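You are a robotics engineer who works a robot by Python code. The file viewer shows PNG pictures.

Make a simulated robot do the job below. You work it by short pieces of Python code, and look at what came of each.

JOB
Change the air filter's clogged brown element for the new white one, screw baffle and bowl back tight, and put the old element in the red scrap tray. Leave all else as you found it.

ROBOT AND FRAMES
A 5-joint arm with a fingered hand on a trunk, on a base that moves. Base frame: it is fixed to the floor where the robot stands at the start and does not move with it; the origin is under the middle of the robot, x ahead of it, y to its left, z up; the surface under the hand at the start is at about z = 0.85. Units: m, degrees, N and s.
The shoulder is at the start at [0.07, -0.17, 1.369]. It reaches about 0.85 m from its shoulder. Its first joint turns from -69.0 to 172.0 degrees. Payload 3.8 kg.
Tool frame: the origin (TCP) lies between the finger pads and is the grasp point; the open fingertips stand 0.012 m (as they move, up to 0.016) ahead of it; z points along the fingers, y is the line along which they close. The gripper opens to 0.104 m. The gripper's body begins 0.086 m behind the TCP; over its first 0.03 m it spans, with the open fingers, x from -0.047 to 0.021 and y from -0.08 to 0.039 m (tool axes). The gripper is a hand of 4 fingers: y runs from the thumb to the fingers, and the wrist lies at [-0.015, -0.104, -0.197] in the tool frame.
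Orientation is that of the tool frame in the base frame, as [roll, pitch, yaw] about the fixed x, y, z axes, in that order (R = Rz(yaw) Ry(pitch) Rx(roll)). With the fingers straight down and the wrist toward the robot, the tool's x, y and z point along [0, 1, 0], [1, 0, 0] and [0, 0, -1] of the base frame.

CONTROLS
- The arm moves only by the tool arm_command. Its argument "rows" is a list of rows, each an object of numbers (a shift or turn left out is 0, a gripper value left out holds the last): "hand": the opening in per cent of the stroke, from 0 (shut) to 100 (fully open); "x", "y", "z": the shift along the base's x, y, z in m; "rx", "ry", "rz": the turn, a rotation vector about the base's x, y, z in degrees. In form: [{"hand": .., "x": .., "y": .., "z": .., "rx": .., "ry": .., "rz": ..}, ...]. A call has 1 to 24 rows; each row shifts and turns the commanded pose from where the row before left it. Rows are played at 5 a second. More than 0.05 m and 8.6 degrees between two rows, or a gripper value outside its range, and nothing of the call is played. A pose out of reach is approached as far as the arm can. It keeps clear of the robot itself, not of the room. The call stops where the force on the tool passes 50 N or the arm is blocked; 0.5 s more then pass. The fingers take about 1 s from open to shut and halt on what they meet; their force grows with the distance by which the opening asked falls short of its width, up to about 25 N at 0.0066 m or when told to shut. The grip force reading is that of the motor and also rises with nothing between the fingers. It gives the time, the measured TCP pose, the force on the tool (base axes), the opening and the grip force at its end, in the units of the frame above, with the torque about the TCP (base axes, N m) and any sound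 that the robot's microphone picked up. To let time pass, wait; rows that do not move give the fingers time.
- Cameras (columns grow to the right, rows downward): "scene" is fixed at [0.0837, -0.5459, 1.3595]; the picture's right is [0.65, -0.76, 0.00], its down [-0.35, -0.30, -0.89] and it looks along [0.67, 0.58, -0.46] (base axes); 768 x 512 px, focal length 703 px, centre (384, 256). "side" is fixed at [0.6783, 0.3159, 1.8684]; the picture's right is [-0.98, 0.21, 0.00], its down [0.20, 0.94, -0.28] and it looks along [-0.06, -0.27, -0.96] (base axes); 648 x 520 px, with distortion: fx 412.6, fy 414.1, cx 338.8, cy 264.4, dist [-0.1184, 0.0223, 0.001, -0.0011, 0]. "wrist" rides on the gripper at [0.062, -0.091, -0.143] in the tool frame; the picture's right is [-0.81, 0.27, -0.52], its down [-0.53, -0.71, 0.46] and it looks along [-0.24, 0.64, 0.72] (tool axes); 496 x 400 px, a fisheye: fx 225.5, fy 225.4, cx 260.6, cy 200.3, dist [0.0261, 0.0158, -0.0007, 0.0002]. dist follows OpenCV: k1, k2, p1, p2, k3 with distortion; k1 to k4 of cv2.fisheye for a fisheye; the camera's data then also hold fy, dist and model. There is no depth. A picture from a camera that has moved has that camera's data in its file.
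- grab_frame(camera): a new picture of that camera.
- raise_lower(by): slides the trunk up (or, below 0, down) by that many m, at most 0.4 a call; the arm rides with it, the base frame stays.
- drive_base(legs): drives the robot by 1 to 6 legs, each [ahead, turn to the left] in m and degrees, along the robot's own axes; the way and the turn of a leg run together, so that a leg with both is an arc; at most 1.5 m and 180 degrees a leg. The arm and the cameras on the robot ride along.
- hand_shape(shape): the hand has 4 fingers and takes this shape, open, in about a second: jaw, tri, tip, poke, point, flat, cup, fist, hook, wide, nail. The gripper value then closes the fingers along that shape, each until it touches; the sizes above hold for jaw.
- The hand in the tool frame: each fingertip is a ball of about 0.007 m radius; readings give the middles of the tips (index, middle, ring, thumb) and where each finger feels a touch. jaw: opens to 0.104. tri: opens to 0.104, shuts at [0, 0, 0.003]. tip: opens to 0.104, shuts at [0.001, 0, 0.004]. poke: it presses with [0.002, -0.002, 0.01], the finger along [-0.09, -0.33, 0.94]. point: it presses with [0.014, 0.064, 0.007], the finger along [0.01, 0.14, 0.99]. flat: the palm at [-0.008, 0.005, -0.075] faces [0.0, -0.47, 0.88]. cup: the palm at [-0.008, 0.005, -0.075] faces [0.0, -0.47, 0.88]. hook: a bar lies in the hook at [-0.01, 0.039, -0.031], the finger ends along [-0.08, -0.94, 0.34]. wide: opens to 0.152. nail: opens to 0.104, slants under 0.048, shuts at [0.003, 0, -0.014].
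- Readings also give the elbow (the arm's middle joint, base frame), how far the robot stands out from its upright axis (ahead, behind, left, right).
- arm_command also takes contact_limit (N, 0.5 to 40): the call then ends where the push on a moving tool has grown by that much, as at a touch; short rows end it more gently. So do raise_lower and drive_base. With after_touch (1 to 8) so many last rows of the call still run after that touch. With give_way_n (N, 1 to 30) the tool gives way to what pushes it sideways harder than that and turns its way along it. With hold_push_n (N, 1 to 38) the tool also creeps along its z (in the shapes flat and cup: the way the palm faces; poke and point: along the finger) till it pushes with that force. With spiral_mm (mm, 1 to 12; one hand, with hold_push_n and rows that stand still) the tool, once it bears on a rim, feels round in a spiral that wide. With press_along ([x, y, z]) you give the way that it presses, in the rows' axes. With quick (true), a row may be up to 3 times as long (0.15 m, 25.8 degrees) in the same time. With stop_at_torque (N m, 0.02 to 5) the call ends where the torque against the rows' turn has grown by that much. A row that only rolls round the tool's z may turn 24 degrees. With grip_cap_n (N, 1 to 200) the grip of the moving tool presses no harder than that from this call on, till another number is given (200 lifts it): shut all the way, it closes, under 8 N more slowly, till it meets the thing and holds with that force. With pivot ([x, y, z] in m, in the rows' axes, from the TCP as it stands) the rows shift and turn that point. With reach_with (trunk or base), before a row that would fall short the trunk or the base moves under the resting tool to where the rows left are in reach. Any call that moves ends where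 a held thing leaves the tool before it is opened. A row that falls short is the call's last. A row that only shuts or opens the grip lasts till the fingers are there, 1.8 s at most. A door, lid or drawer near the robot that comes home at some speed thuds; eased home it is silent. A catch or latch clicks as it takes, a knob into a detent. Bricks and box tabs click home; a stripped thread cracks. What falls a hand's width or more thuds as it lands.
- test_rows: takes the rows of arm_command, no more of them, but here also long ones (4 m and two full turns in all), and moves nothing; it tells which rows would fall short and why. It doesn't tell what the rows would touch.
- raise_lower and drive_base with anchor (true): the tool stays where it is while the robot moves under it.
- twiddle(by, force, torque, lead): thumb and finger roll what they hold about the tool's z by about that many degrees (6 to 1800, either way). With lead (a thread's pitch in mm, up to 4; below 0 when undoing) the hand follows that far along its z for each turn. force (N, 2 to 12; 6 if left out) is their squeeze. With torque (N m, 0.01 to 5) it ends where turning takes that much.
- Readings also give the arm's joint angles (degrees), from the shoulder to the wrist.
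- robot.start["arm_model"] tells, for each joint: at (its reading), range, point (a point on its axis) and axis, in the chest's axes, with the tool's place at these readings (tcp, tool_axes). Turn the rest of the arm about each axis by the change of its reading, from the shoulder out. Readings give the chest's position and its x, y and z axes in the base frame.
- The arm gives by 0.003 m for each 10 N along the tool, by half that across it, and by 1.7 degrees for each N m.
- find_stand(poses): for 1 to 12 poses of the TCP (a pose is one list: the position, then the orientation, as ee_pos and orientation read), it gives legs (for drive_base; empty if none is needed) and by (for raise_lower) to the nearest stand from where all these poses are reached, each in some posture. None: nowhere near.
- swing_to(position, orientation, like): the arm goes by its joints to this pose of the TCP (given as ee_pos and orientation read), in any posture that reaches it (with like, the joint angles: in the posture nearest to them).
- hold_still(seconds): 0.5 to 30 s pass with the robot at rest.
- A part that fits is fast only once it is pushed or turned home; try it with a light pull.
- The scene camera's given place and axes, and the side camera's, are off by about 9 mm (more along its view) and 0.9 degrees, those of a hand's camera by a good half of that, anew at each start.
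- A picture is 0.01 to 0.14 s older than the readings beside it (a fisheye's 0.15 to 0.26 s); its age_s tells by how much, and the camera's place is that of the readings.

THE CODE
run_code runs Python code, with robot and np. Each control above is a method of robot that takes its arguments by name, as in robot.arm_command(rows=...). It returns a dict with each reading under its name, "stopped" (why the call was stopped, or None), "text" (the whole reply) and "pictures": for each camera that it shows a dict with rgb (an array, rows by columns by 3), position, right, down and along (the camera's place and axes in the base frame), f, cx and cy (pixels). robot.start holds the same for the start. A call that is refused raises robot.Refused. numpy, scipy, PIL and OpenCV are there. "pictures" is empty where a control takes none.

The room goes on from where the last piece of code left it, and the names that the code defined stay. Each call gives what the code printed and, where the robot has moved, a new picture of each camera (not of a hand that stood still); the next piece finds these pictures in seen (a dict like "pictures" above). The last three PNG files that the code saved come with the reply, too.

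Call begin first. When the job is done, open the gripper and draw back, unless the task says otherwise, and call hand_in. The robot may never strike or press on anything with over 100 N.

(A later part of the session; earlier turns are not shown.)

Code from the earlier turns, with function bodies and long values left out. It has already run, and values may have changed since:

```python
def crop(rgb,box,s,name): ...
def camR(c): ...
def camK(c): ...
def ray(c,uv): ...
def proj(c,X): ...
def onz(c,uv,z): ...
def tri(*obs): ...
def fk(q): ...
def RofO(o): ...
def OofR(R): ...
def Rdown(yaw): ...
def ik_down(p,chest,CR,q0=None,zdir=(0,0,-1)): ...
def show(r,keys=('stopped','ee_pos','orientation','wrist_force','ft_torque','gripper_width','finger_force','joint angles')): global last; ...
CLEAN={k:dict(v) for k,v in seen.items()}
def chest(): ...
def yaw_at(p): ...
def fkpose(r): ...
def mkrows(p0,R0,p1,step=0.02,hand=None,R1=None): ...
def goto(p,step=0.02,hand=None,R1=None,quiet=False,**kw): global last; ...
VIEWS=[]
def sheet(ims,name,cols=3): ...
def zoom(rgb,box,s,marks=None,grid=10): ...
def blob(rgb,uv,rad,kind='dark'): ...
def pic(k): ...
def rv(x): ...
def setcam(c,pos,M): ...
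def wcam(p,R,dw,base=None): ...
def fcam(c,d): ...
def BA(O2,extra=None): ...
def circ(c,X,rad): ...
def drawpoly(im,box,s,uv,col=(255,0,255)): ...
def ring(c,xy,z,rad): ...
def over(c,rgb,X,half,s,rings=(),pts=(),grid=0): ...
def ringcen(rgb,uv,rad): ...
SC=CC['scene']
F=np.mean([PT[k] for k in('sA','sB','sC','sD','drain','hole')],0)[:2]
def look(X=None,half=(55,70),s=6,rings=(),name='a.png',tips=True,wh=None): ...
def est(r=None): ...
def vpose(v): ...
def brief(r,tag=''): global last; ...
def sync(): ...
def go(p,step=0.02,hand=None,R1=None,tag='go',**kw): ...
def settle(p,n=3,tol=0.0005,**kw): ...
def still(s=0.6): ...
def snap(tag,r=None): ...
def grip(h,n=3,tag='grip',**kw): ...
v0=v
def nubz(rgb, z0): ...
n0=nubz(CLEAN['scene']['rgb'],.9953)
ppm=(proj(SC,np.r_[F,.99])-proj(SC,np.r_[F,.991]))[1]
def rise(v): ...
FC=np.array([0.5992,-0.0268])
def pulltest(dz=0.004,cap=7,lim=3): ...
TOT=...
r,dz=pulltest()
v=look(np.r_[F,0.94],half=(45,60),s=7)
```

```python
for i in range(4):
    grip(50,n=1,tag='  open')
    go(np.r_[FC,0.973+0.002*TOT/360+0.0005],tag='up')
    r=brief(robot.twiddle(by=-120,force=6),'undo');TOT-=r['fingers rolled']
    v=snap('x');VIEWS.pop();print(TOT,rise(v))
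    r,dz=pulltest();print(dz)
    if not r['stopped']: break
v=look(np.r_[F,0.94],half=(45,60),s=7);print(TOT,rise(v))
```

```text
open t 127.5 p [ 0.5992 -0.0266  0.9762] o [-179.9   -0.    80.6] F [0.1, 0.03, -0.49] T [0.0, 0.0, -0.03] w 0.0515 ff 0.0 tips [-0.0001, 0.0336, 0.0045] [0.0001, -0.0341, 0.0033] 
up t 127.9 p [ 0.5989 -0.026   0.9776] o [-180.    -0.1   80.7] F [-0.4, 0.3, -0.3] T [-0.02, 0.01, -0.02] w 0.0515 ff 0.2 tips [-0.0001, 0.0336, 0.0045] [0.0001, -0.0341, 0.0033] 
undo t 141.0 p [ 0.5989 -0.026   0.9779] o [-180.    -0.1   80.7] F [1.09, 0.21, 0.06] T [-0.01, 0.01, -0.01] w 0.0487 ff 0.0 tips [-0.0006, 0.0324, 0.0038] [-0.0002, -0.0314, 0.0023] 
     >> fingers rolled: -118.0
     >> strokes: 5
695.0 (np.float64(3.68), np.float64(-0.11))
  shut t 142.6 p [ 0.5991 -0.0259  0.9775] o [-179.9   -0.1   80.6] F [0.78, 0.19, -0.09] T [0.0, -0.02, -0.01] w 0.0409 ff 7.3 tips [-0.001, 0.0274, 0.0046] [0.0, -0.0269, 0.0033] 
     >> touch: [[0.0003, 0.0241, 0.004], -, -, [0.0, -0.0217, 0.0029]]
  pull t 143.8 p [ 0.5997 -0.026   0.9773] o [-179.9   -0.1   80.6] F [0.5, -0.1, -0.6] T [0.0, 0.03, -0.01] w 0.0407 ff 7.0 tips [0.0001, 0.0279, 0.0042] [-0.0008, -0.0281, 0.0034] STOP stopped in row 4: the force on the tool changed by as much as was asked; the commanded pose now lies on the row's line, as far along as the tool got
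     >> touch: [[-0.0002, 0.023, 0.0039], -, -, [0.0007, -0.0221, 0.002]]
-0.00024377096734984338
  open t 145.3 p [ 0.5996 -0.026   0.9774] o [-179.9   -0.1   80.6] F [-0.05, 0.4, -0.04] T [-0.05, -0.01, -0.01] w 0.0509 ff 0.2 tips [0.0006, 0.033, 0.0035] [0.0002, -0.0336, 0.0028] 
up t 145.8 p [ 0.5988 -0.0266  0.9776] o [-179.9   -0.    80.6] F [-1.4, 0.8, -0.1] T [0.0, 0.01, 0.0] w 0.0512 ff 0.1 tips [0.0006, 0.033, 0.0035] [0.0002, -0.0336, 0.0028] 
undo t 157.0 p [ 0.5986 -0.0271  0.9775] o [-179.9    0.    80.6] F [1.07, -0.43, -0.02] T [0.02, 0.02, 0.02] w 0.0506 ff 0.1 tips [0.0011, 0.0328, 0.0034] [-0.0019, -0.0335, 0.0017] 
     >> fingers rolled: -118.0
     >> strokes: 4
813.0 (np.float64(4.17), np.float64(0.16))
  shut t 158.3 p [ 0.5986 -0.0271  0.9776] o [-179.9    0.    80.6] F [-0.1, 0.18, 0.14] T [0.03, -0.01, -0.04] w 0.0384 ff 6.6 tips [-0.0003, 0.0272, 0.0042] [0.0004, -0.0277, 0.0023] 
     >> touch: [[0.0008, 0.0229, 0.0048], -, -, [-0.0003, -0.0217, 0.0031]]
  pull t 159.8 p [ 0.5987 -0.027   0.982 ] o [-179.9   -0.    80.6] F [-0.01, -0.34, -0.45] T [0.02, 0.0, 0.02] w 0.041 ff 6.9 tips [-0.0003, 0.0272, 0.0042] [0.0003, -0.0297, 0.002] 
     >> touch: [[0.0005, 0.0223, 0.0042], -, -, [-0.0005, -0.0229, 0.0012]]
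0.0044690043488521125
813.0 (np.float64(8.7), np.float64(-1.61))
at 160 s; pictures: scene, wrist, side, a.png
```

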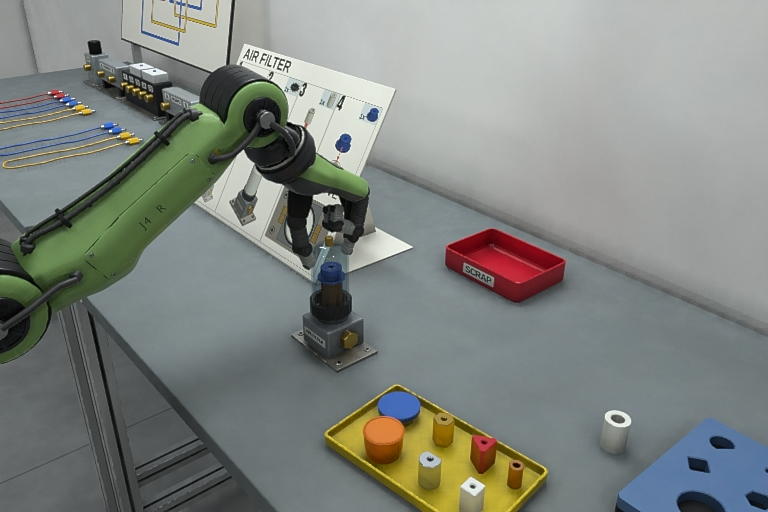

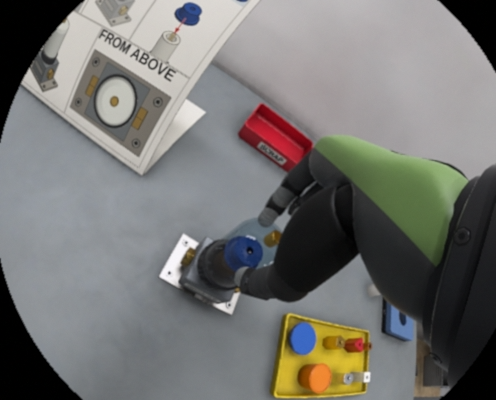

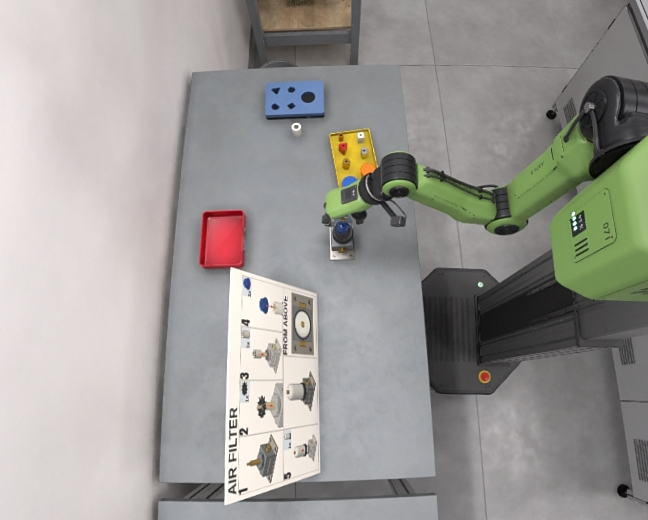

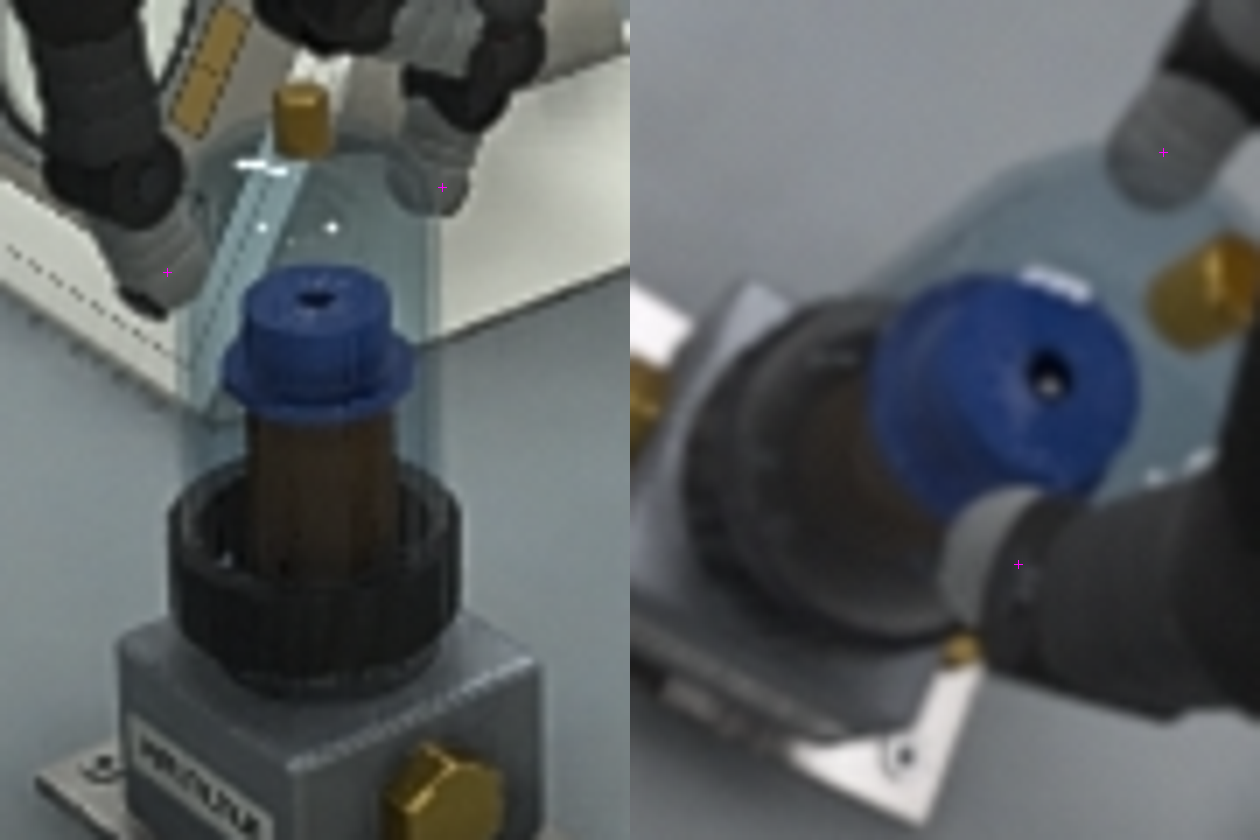

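```python
BX=np.array([0.6008,-0.0274])
go(np.r_[BX,0.985],step=0.002,contact_limit=3)
v=snap('x');VIEWS.pop();print(rise(v))
r=go(np.r_[BX,1.015],step=0.004,contact_limit=3)
v=look(np.r_[F,0.96],half=(45,70),s=6,name='b.png')
if not r['stopped']:
    r=go(np.r_[BX,1.062],step=0.004,contact_limit=3)
v=look(np.r_[F,0.98],half=(55,85),s=5.5)
```

```text
go t 160.5 p [ 0.6012 -0.0274  0.9841] o [179.7   0.3  81.1] F [-0.4, 0.3, -0.8] T [-0.01, -0.01, -0.01] w 0.041 ff 6.8 tips [-0.0003, 0.0272, 0.0042] [0.0003, -0.0297, 0.002] 
     >> touch: [[-0.0001, 0.0215, 0.0038], -, -, [-0.0005, -0.023, 0.0027]]
(np.float64(11.01), np.float64(0.08))
go t 162.6 p [ 0.6012 -0.0269  1.016 ] o [-179.9   -0.2   80.8] F [0.2, 0.7, -0.8] T [-0.01, 0.0, -0.01] w 0.041 ff 6.9 tips [-0.0003, 0.0272, 0.0042] [0.0003, -0.0297, 0.002] 
     >> touch: [[-0.0004, 0.0217, 0.0036], -, -, [-0.0005, -0.0239, 0.0024]]
go t 165.4 p [ 0.6012 -0.0278  1.0622] o [-179.7    0.1   81.3] F [-0.7, -0.8, -0.3] T [0.0, 0.01, 0.01] w 0.041 ff 6.9 tips [-0.0003, 0.0272, 0.0042] [0.0003, -0.0297, 0.002] 
     >> touch: [[0.0007, 0.0225, 0.004], -, -, [0.0003, -0.0227, 0.0018]]
at 165 s; pictures: scene, wrist, side, b.png, a.png
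```

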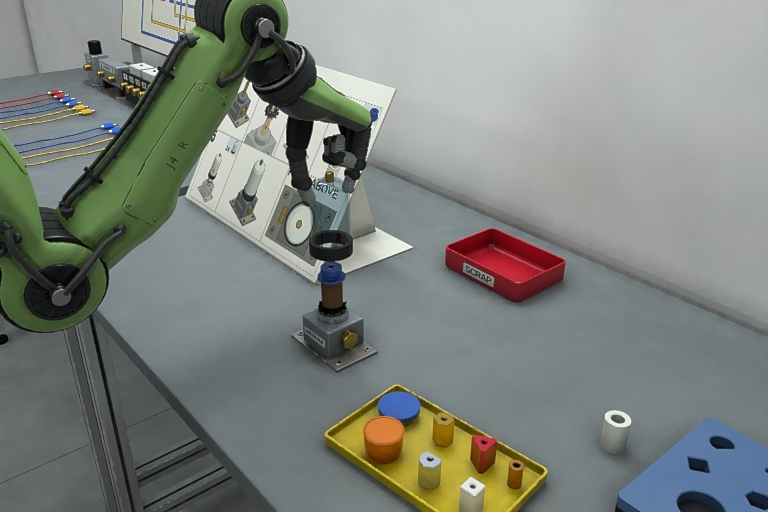

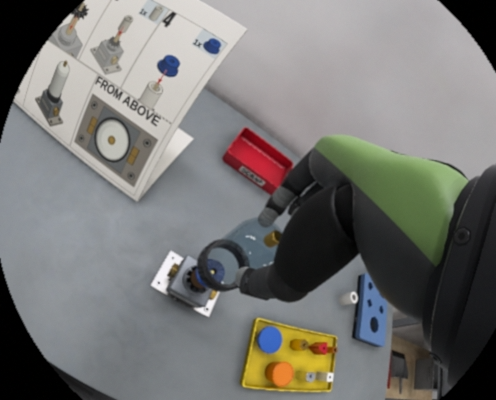

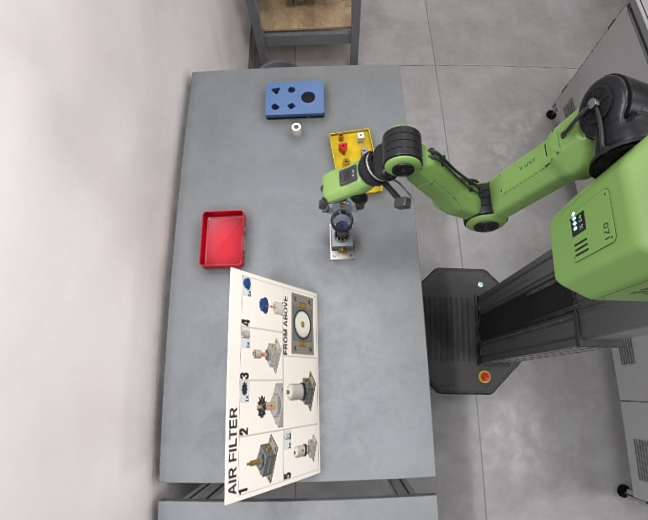

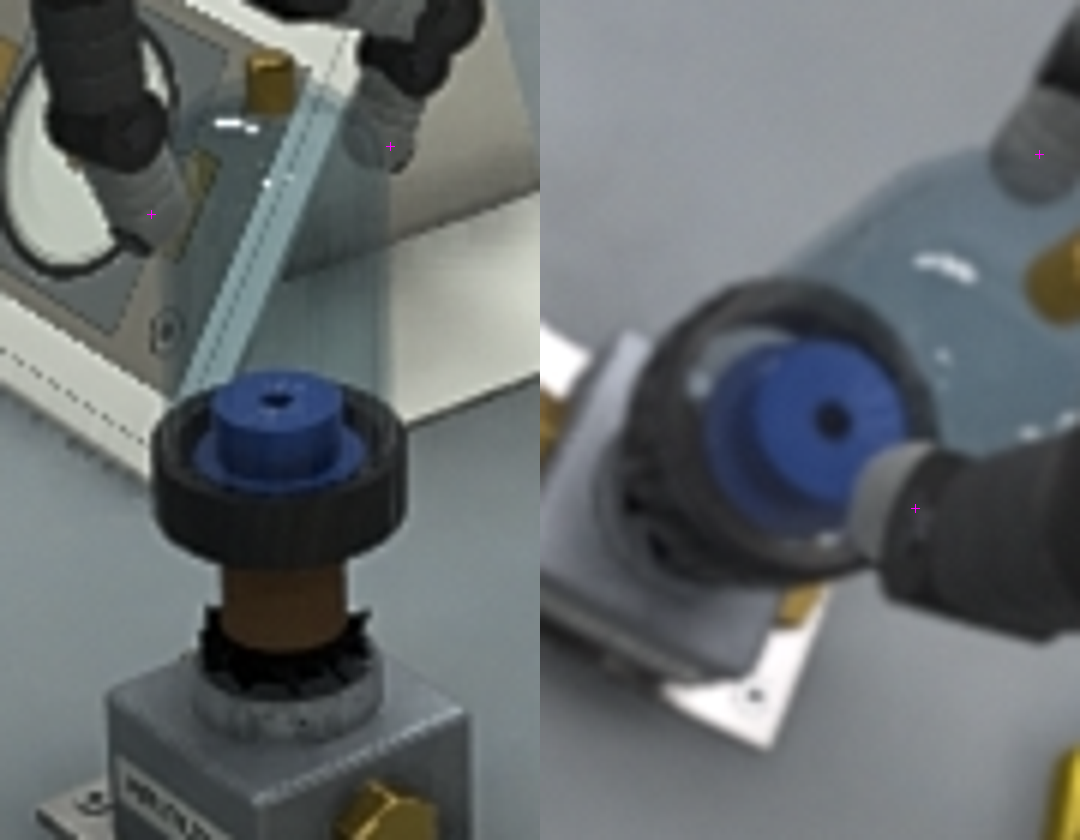

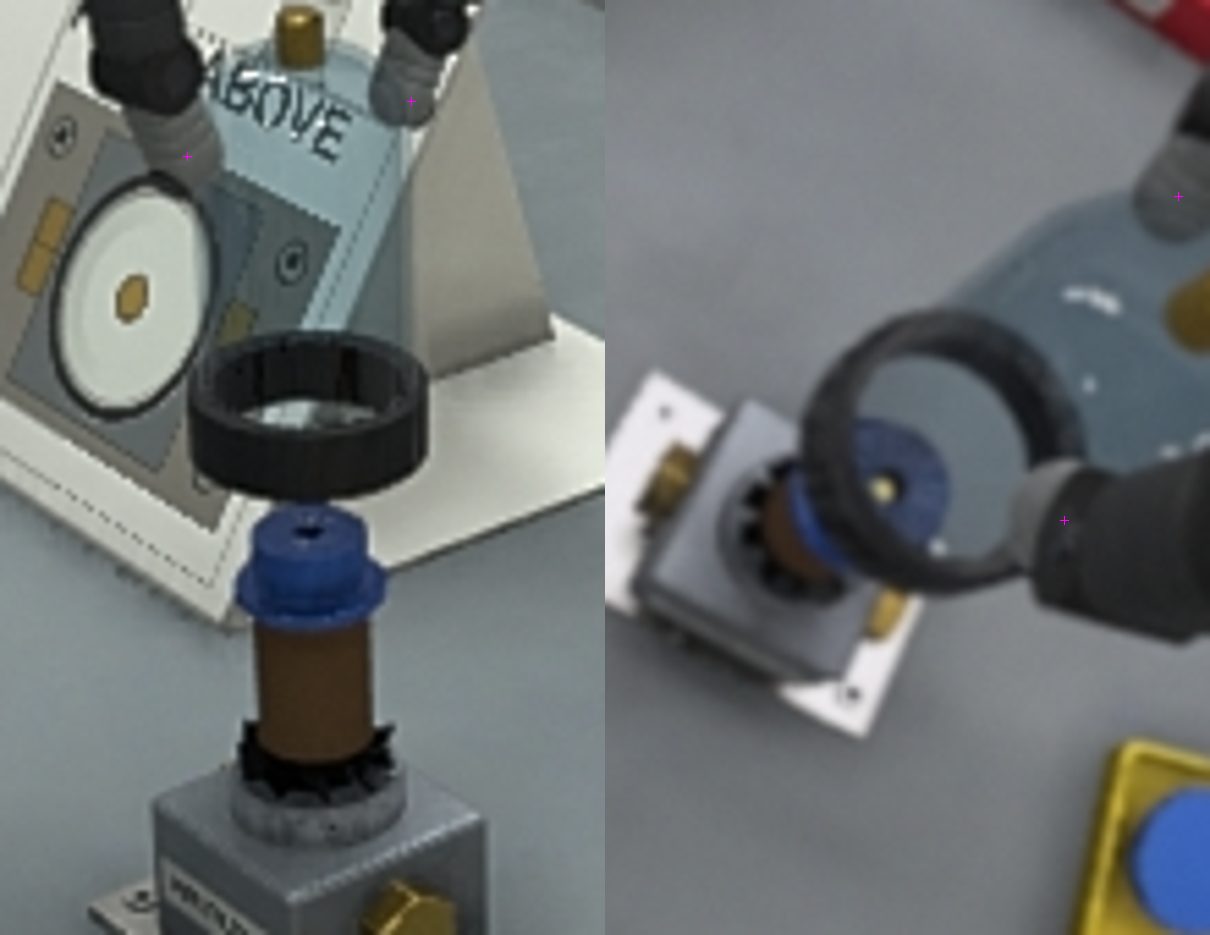

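```python
BOWLV=v
PB=np.array([0.745,-0.09])
go(np.r_[PB,1.062],step=0.012)
go(np.r_[PB,0.94],step=0.012,contact_limit=4)
settle(np.r_[PB,0.94],n=2)
r=go(np.r_[PB,0.92],step=0.001,contact_limit=2)
still()
v=look(np.r_[PB,0.90],half=(55,75),s=6)
```

```text
go t 168.8 p [ 0.7458 -0.0883  1.0621] o [179.8   0.1  75.7] F [-0.3, 0.2, -0.7] T [0.01, 0.0, -0.01] w 0.041 ff 7.0 tips [-0.0003, 0.0272, 0.0042] [0.0003, -0.0297, 0.002] 
     >> touch: [[-0.0005, 0.0213, 0.0044], -, -, [0.0001, -0.0238, 0.0018]]
go t 174.0 p [ 0.7437 -0.0903  0.9403] o [180.   -0.   75.2] F [0.1, 0.3, -0.3] T [0.02, 0.0, 0.01] w 0.0394 ff 7.0 tips [0.0, 0.0258, 0.004] [0.0003, -0.0286, 0.0028] 
     >> touch: [[0.0002, 0.0227, 0.0042], -, -, [0.0, -0.0236, 0.0026]]
 settle t 174.8 p [ 0.7458 -0.0905  0.9405] o [179.8  -0.   75.3] F [-0.6, 0.5, -0.3] T [0.02, 0.0, 0.0] w 0.0394 ff 7.0 tips [0.0, 0.0258, 0.004] [0.0003, -0.0286, 0.0028] 
     >> touch: [[0.0005, 0.0217, 0.0038], -, -, [-0.0004, -0.0237, 0.0027]]
 settle t 175.4 p [ 0.7445 -0.0901  0.9394] o [-179.8    0.3   75.8] F [0.1, -0.9, -0.2] T [0.02, -0.03, 0.02] w 0.0394 ff 6.8 tips [0.0, 0.0258, 0.004] [0.0003, -0.0286, 0.0028] 
     >> touch: [[-0.0005, 0.0224, 0.0038], -, -, [0.0004, -0.0228, 0.002]]
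go t 178.4 p [ 0.7447 -0.0891  0.929 ] o [179.9  -0.2  75.1] F [-0.1, 0.0, -0.4] T [-0.01, 0.03, -0.01] w 0.0413 ff 7.2 tips [-0.0009, 0.0273, 0.0039] [0.0012, -0.0279, 0.003] STOP stopped in row 13: the force on the tool changed by as much as was asked; the commanded pose now lies on the row's line, as far along as the tool got
     >> touch: [[-0.0001, 0.0216, 0.004], -, -, [0.0004, -0.0237, 0.0028]]
still t 179.0 p [ 0.745  -0.0892  0.9291] o [179.8  -0.2  75.1] F [0.18, 0.36, -0.3] T [-0.01, -0.03, 0.03] w 0.0414 ff 7.2 tips [-0.0009, 0.0273, 0.0039] [0.0012, -0.0279, 0.003] 
     >> touch: [[0.0001, 0.0215, 0.0043], -, -, [0.0007, -0.0224, 0.0033]]
at 179 s; pictures: scene, wrist, side, a.png
```

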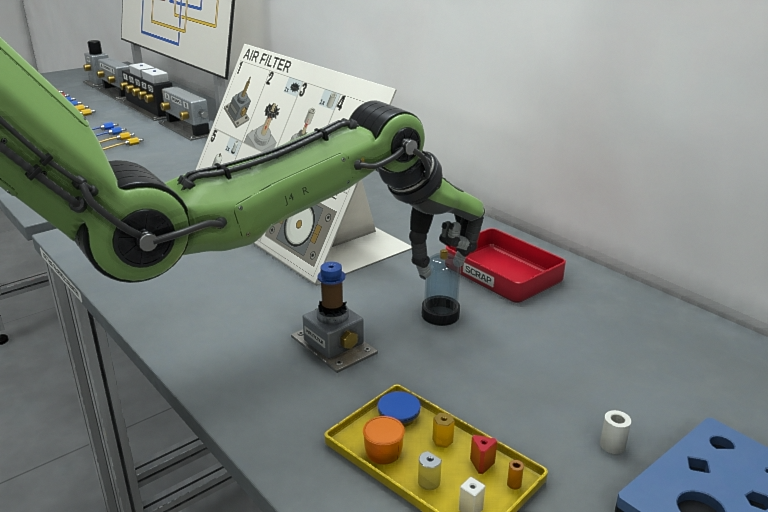

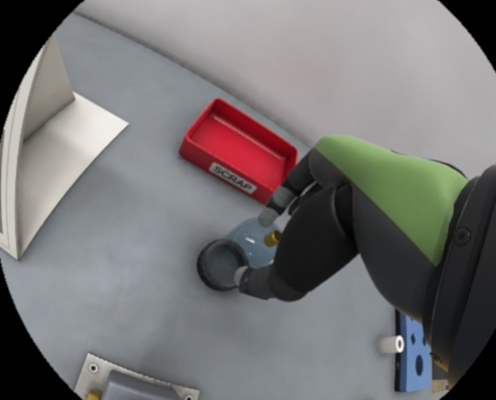

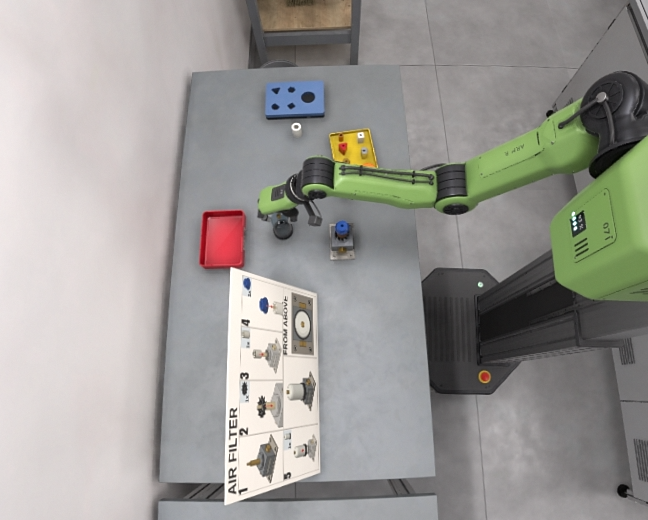

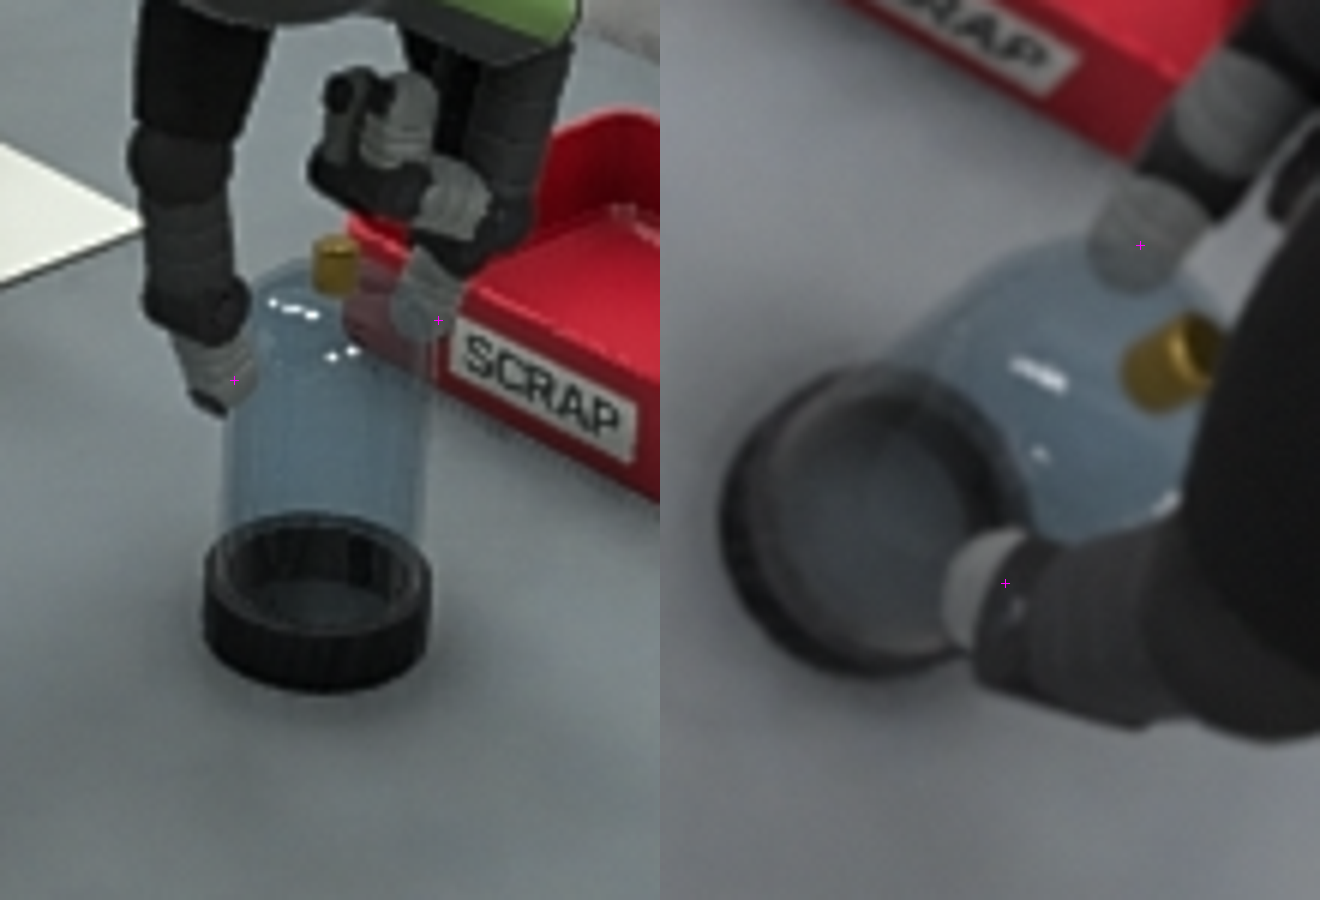

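```python
brief(robot.arm_command(rows=[dict(z=-0.0005),dict(z=-0.0005),{},{},{}]),'down')
PB_set=est()[0].copy()
brief(robot.arm_command(rows=[dict(hand=44),dict(hand=47),dict(hand=52),dict(hand=58),dict(hand=62),{}]),'open')
go(np.r_[PB,0.985],step=0.008)
vb=look(np.r_[PB,0.90],half=(55,75),s=6,name='b.png');BOWLPARK=vb
go(np.r_[PB,1.02],step=0.015)
go(np.r_[FC,1.02],step=0.02,hand=42)
go(np.r_[FC,0.985],step=0.01)
still()
rg=[(F,.9655,.0125),(F,.9515,.0165),(F,.9125,.013),(F,.903,.019),(F,.897,.019)]
v=look(np.r_[F,0.94],half=(40,55),s=8,rings=rg);STACK0=v
```

```text
down t 180.1 p [ 0.7447 -0.0892  0.928 ] o [179.8  -0.2  75.1] F [0.17, 0.18, 0.18] T [0.02, 0.01, 0.0] w 0.0413 ff 6.8 tips [-0.0009, 0.0273, 0.0039] [0.0012, -0.0279, 0.003] 
     >> touch: [[0.0005, 0.0219, 0.0042], -, -, [0.0, -0.023, 0.0032]]
open t 182.9 p [ 0.7449 -0.0893  0.928 ] o [179.8  -0.2  75.1] F [0.09, 0.01, 0.17] T [0.0, -0.03, -0.01] w 0.0636 ff 0.0 tips [0.0001, 0.0392, 0.0037] [0.0004, -0.0408, 0.0025] 
go t 185.0 p [ 0.7457 -0.0903  0.9861] o [-180.     0.2   75.7] F [0.2, 0.0, -0.6] T [-0.02, 0.0, 0.02] w 0.0636 ff 0.0 tips [0.0001, 0.0392, 0.0037] [0.0004, -0.0408, 0.0025] 
go t 186.1 p [ 0.7451 -0.0906  1.0195] o [179.9   0.   75.2] F [0.2, 0.0, 0.5] T [0.0, -0.02, -0.04] w 0.0636 ff 0.0 tips [0.0001, 0.0392, 0.0037] [0.0004, -0.0408, 0.0025] 
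go t 188.2 p [ 0.599  -0.0247  1.0206] o [-179.7   -0.2   81.1] F [0.8, -0.3, -0.3] T [-0.02, -0.01, -0.02] w 0.0439 ff 0.0 tips [-0.0008, 0.0285, 0.0038] [0.0001, -0.0291, 0.0025] 
go t 189.6 p [ 0.599  -0.0266  0.9841] o [-180.     0.2   80.9] F [-0.3, -0.2, 0.5] T [0.01, 0.02, -0.01] w 0.0439 ff 0.1 tips [-0.0008, 0.0285, 0.0038] [0.0001, -0.0291, 0.0025] 
still t 190.2 p [ 0.599  -0.0267  0.9846] o [180.    0.3  80.9] F [0.26, -0.02, 0.12] T [-0.02, 0.01, -0.01] w 0.0439 ff 0.1 tips [-0.0008, 0.0285, 0.0038] [0.0001, -0.0291, 0.0025]
at 190 s; pictures: scene, wrist, side, b.png, a.png
```

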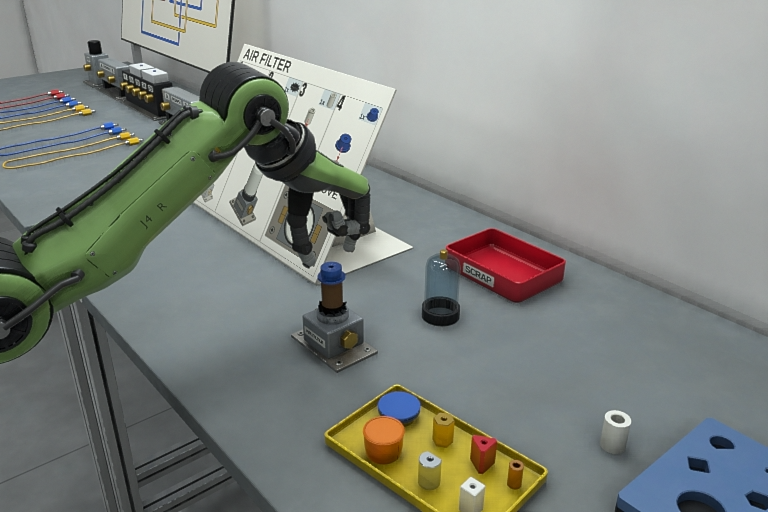

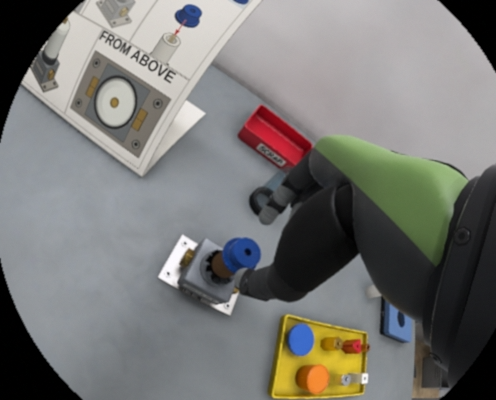

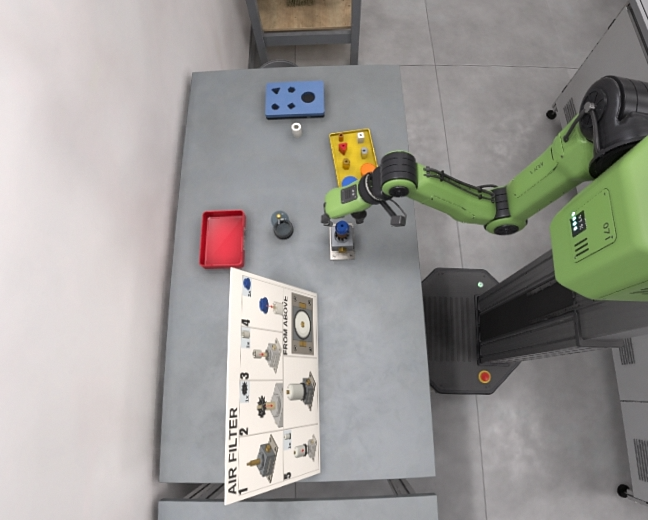

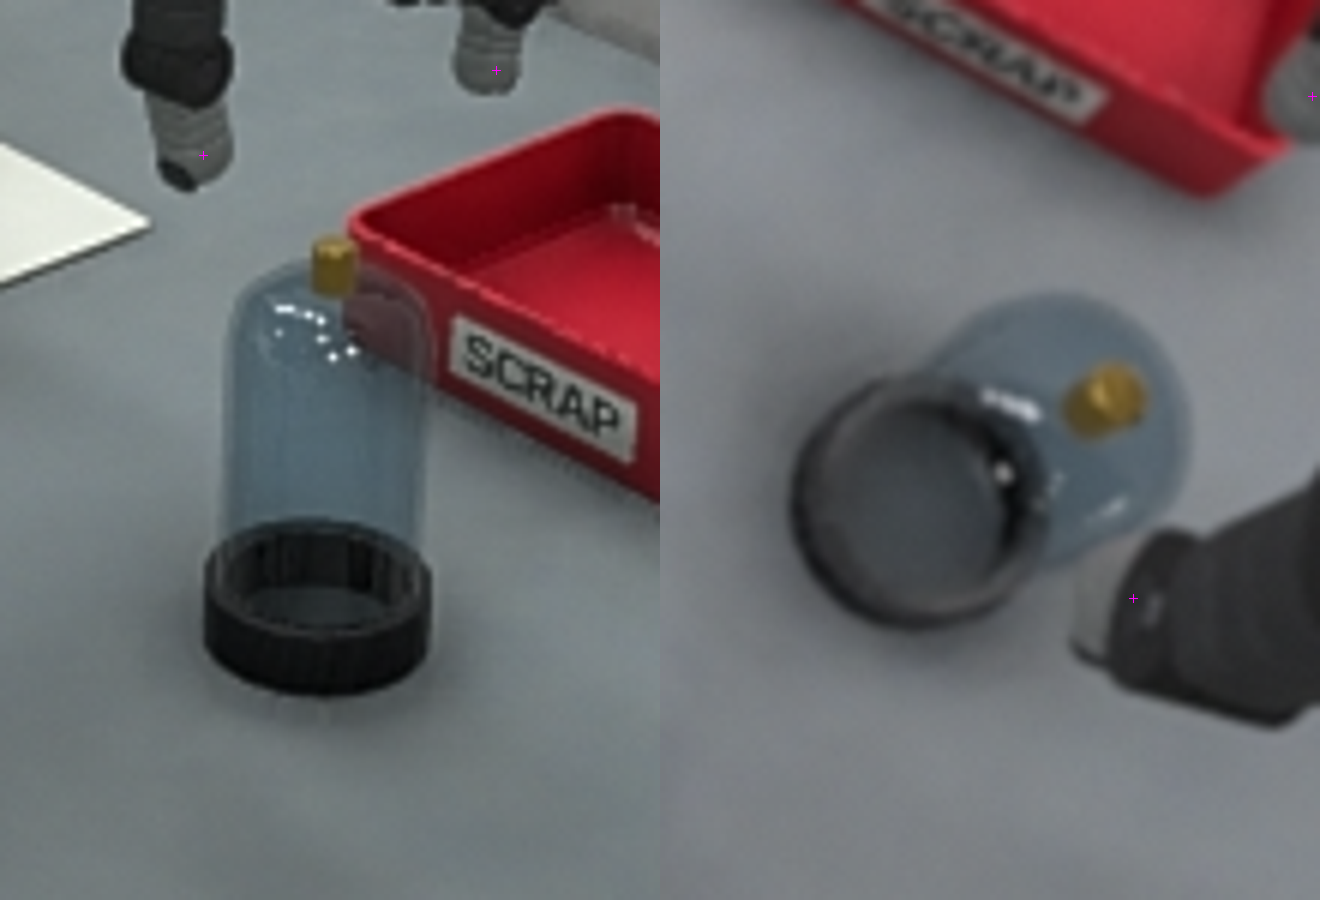

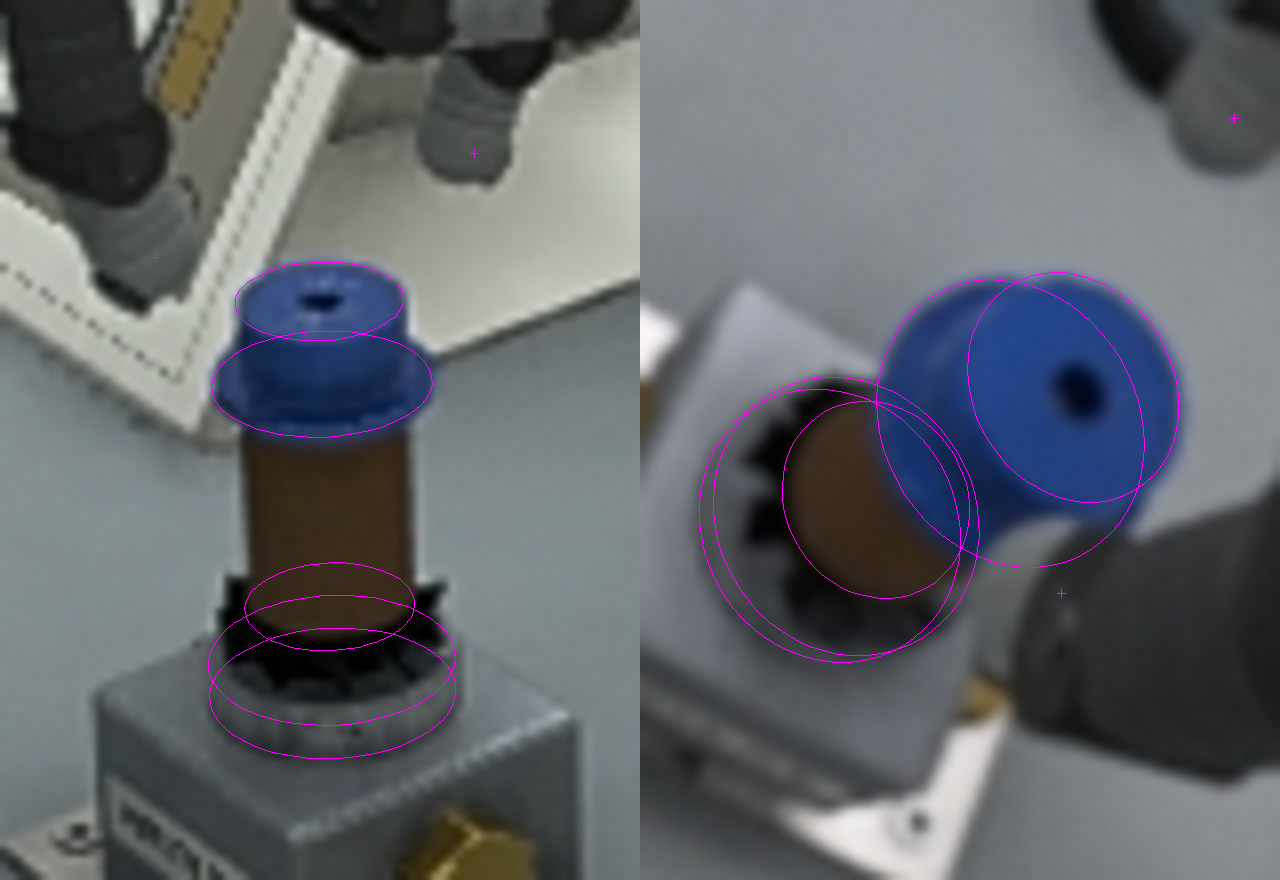

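```python
FC=np.array([0.5995,-0.0268])
grip(36,n=1)
go(np.r_[FC,0.9645],step=0.004,contact_limit=3)
settle(np.r_[FC,0.9645])
grip(0,grip_cap_n=5)
still(1.0)
v=look(np.r_[F,0.955],half=(35,40),s=10)
```

```text
grip t 191.3 p [ 0.599  -0.0267  0.9846] o [180.    0.3  80.9] F [0.04, 0.13, 0.07] T [0.03, -0.01, -0.01] w 0.0378 ff 0.2 tips [-0.0002, 0.0247, 0.0036] [-0.0006, -0.0259, 0.0028] 
go t 193.1 p [ 0.6007 -0.027   0.963 ] o [-180.    -0.    80.5] F [-0.7, 0.1, -0.7] T [0.0, 0.03, 0.03] w 0.0384 ff 0.1 tips [-0.0002, 0.0247, 0.0036] [-0.0006, -0.0259, 0.0028] 
 settle t 193.8 p [ 0.5995 -0.0266  0.9655] o [-179.9   -0.1   80.5] F [-0.2, -0.5, 0.4] T [0.01, -0.01, 0.01] w 0.0384 ff 0.1 tips [-0.0002, 0.0247, 0.0036] [-0.0006, -0.0259, 0.0028] 
 settle t 194.2 p [ 0.5998 -0.0267  0.9656] o [180.   -0.1  80.5] F [0.0, -0.1, 0.5] T [-0.01, 0.0, -0.03] w 0.0384 ff 0.2 tips [-0.0002, 0.0247, 0.0036] [-0.0006, -0.0259, 0.0028] 
 settle t 194.9 p [ 0.5986 -0.0273  0.9636] o [179.7   0.3  80.8] F [0.5, 0.1, 0.8] T [-0.01, 0.01, -0.01] w 0.0384 ff 0.0 tips [-0.0002, 0.0247, 0.0036] [-0.0006, -0.0259, 0.0028] 
grip t 197.2 p [ 0.5986 -0.0273  0.9631] o [179.8   0.3  80.8] F [0.23, -0.13, 0.11] T [-0.02, 0.0, 0.05] w 0.023 ff 5.3 tips [-0.0005, 0.0183, 0.004] [-0.0003, -0.0181, 0.0031] 
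     >> touch: [[0.0005, 0.0124, 0.0037], -, -, [0.001, -0.0117, 0.0028]]
still t 198.2 p [ 0.5986 -0.0273  0.9631] o [179.8   0.3  80.8] F [0.52, -0.11, -0.25] T [-0.01, 0.02, -0.02] w 0.023 ff 5.0 tips [-0.0005, 0.0183, 0.004] [-0.0003, -0.0181, 0.0031] 
     >> touch: [[-0.0006, 0.0127, 0.0043], -, -, [0.0009, -0.0119, 0.0027]]
at 198 s; pictures: scene, wrist, side, a.png
```

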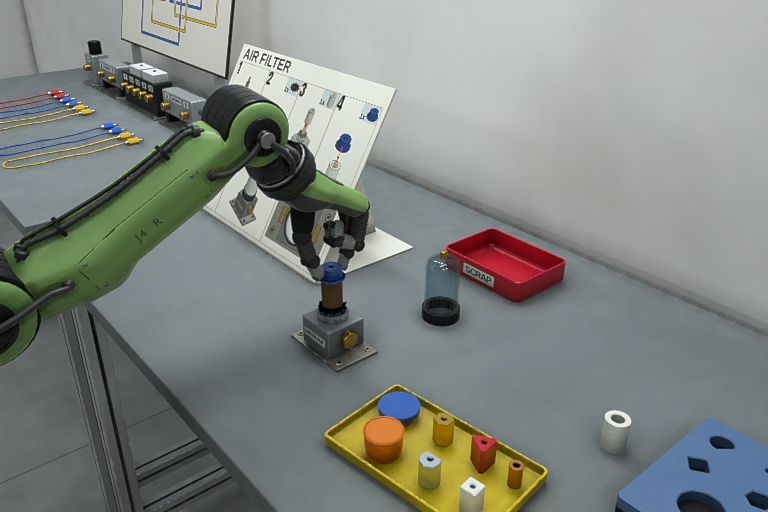

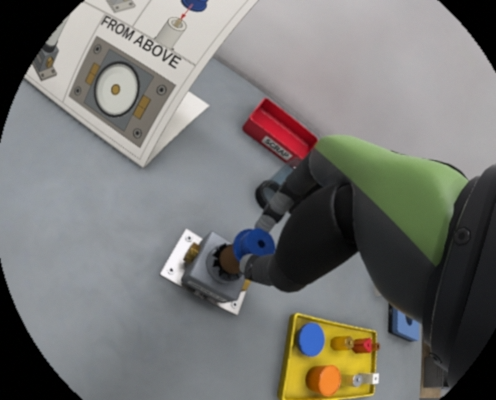

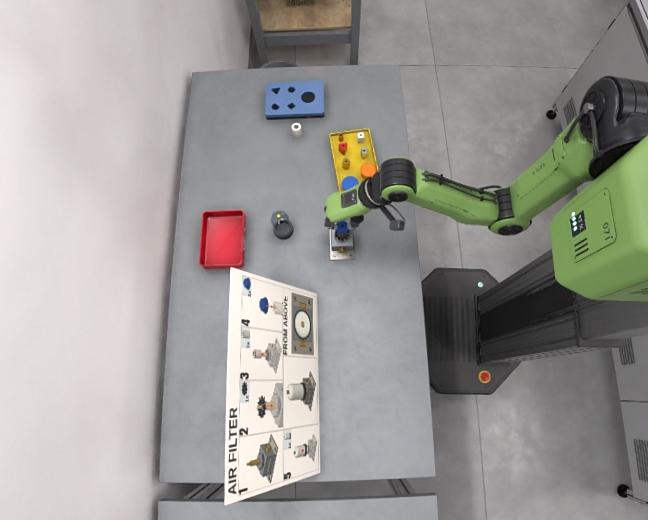

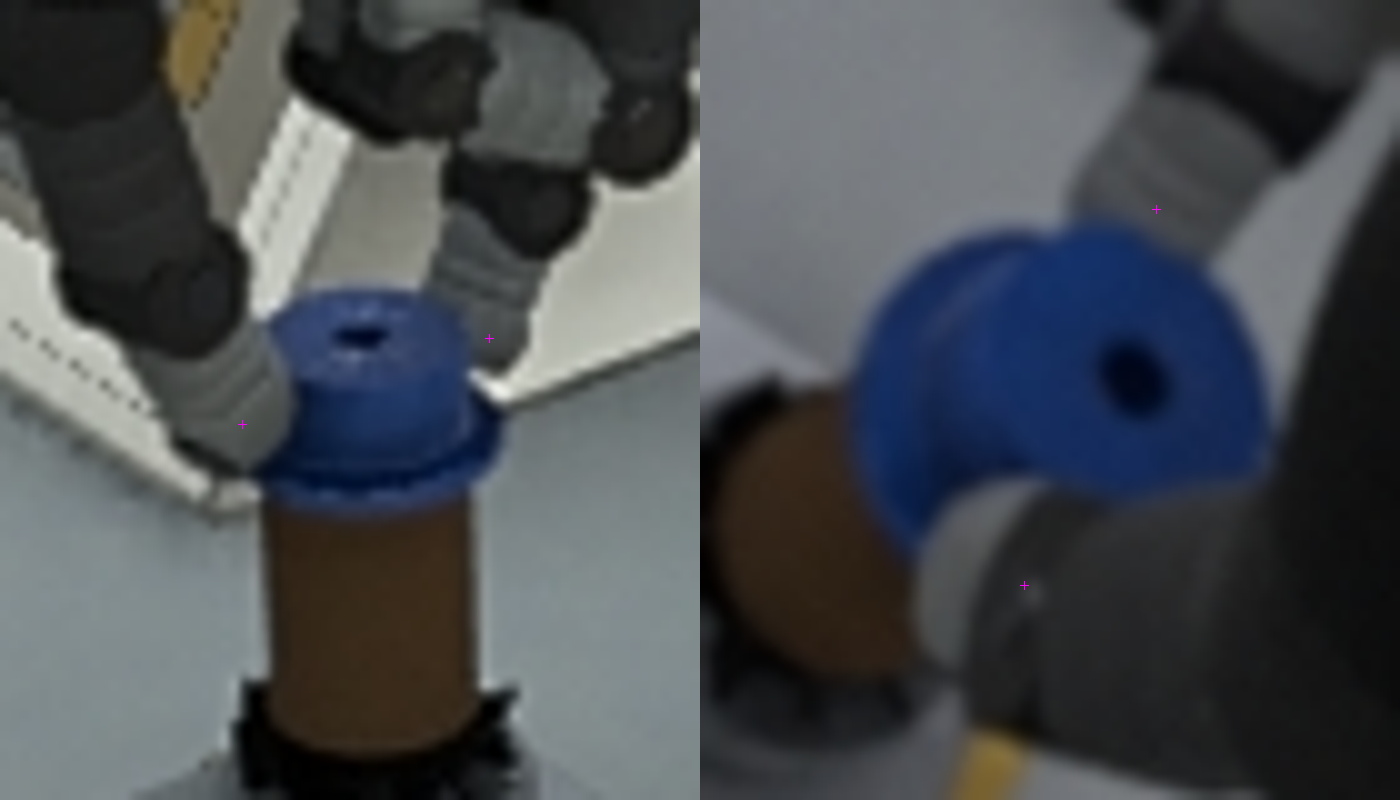

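```python
BAF0=v
def bluez(rgb,dz=0):
    u=proj(SC,np.r_[F,.9495+dz]);a=np.asarray(rgb).astype(float);x0,y0=int(u[0])-4,int(u[1])-1
    sub=a[y0:y0+16,x0:x0+9];g=(sub[...,2]-sub[...,0]).mean(1)   # lower edge of the blue flange
    k=np.argmax(g);t=(g[k]+g[-3:].mean())/2
    j=max(i for i in range(15) if g[i]>=t);return y0+j+(g[j]-t)/(g[j]-g[j+1])
b0=bluez(STACK0['pics']['scene']['rgb']);ppb=(proj(SC,np.r_[F,.95])-proj(SC,np.r_[F,.951]))[1]
def brise(v=None,dz=0):
    rgb=v['pics']['scene']['rgb'] if v else robot.grab_frame(camera='scene')['pictures']['scene']['rgb']
    return round((b0-bluez(rgb,dz))/ppb,2)
print(b0,brise(v))
grip(30,n=1,grip_cap_n=200)
for tq in (0.04,0.06,0.08,0.11,0.15):
    r=brief(robot.twiddle(by=-60,force=10,torque=tq),f'tq {tq}')
    print(brise())
    if 'rose to the torque' not in r['text']: break
v=look(np.r_[F,0.955],half=(35,40),s=10)
```

```text
284.0244708994709 0.17
grip t 199.8 p [ 0.5985 -0.0273  0.9631] o [179.8   0.3  80.8] F [0.08, -0.13, -0.11] T [-0.02, -0.03, 0.02] w 0.0304 ff 0.1 tips [-0.0001, 0.0212, 0.0038] [0.0006, -0.0236, 0.0035] 
tq 0.04 t 205.2 p [ 0.5985 -0.0274  0.9631] o [179.8   0.3  80.8] F [1.42, -0.16, 0.15] T [0.01, -0.02, 0.0] w 0.0237 ff 0.0 tips [0.0091, 0.0185, 0.0051] [-0.0092, -0.0194, 0.003] STOP the twist at the wrist rose to the torque asked for
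     >> fingers rolled: -23.0
     >> strokes: 1
     >> stopped: the twist at the wrist rose to the torque asked for
-0.09
tq 0.06 t 210.3 p [ 0.5985 -0.0273  0.9631] o [179.8   0.3  80.8] F [-1.16, -0.21, 0.2] T [-0.02, 0.01, 0.01] w 0.0244 ff 0.2 tips [0.0099, 0.0196, 0.0042] [-0.01, -0.0182, 0.0021] STOP the twist at the wrist rose to the torque asked for
     >> fingers rolled: -26.0
     >> strokes: 1
     >> stopped: the twist at the wrist rose to the torque asked for
-0.03
tq 0.08 t 215.7 p [ 0.5985 -0.0273  0.9632] o [179.8   0.3  80.8] F [-1.81, -0.24, 0.21] T [-0.04, -0.01, 0.01] w 0.024 ff 0.1 tips [0.008, 0.0209, 0.0043] [-0.0072, -0.0176, 0.0042] STOP the twist at the wrist rose to the torque asked for
     >> fingers rolled: -24.0
     >> strokes: 1
     >> stopped: the twist at the wrist rose to the torque asked for
0.02
tq 0.11 t 221.0 p [ 0.5985 -0.0273  0.9632] o [179.8   0.3  80.8] F [-1.94, -0.25, 0.12] T [-0.02, -0.03, 0.03] w 0.0242 ff 0.0 tips [0.0071, 0.0204, 0.0038] [-0.0072, -0.0176, 0.0042] STOP the twist at the wrist rose to the torque asked for
     >> fingers rolled: -22.0
     >> strokes: 1
     >> stopped: the twist at the wrist rose to the torque asked for
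0.02
tq 0.15 t 255.8 p [ 0.5981 -0.0313  0.9628] o [179.8  -1.7  77. ] F [0.3, -0.2, -0.6] T [-0.02, 0.01, -0.01] w 0.0429 ff 0.0 tips [0.0, 0.0261, 0.0037] [0.0011, -0.0285, 0.002] STOP it turns too hard, or the strokes slip, at about 0.04 N m
     >> fingers rolled: -33.0
     >> strokes: 2
     >> stopped: it turns too hard, or the strokes slip, at about 0.04 N m
-0.15
at 256 s; pictures: scene, wrist, side, a.png
```

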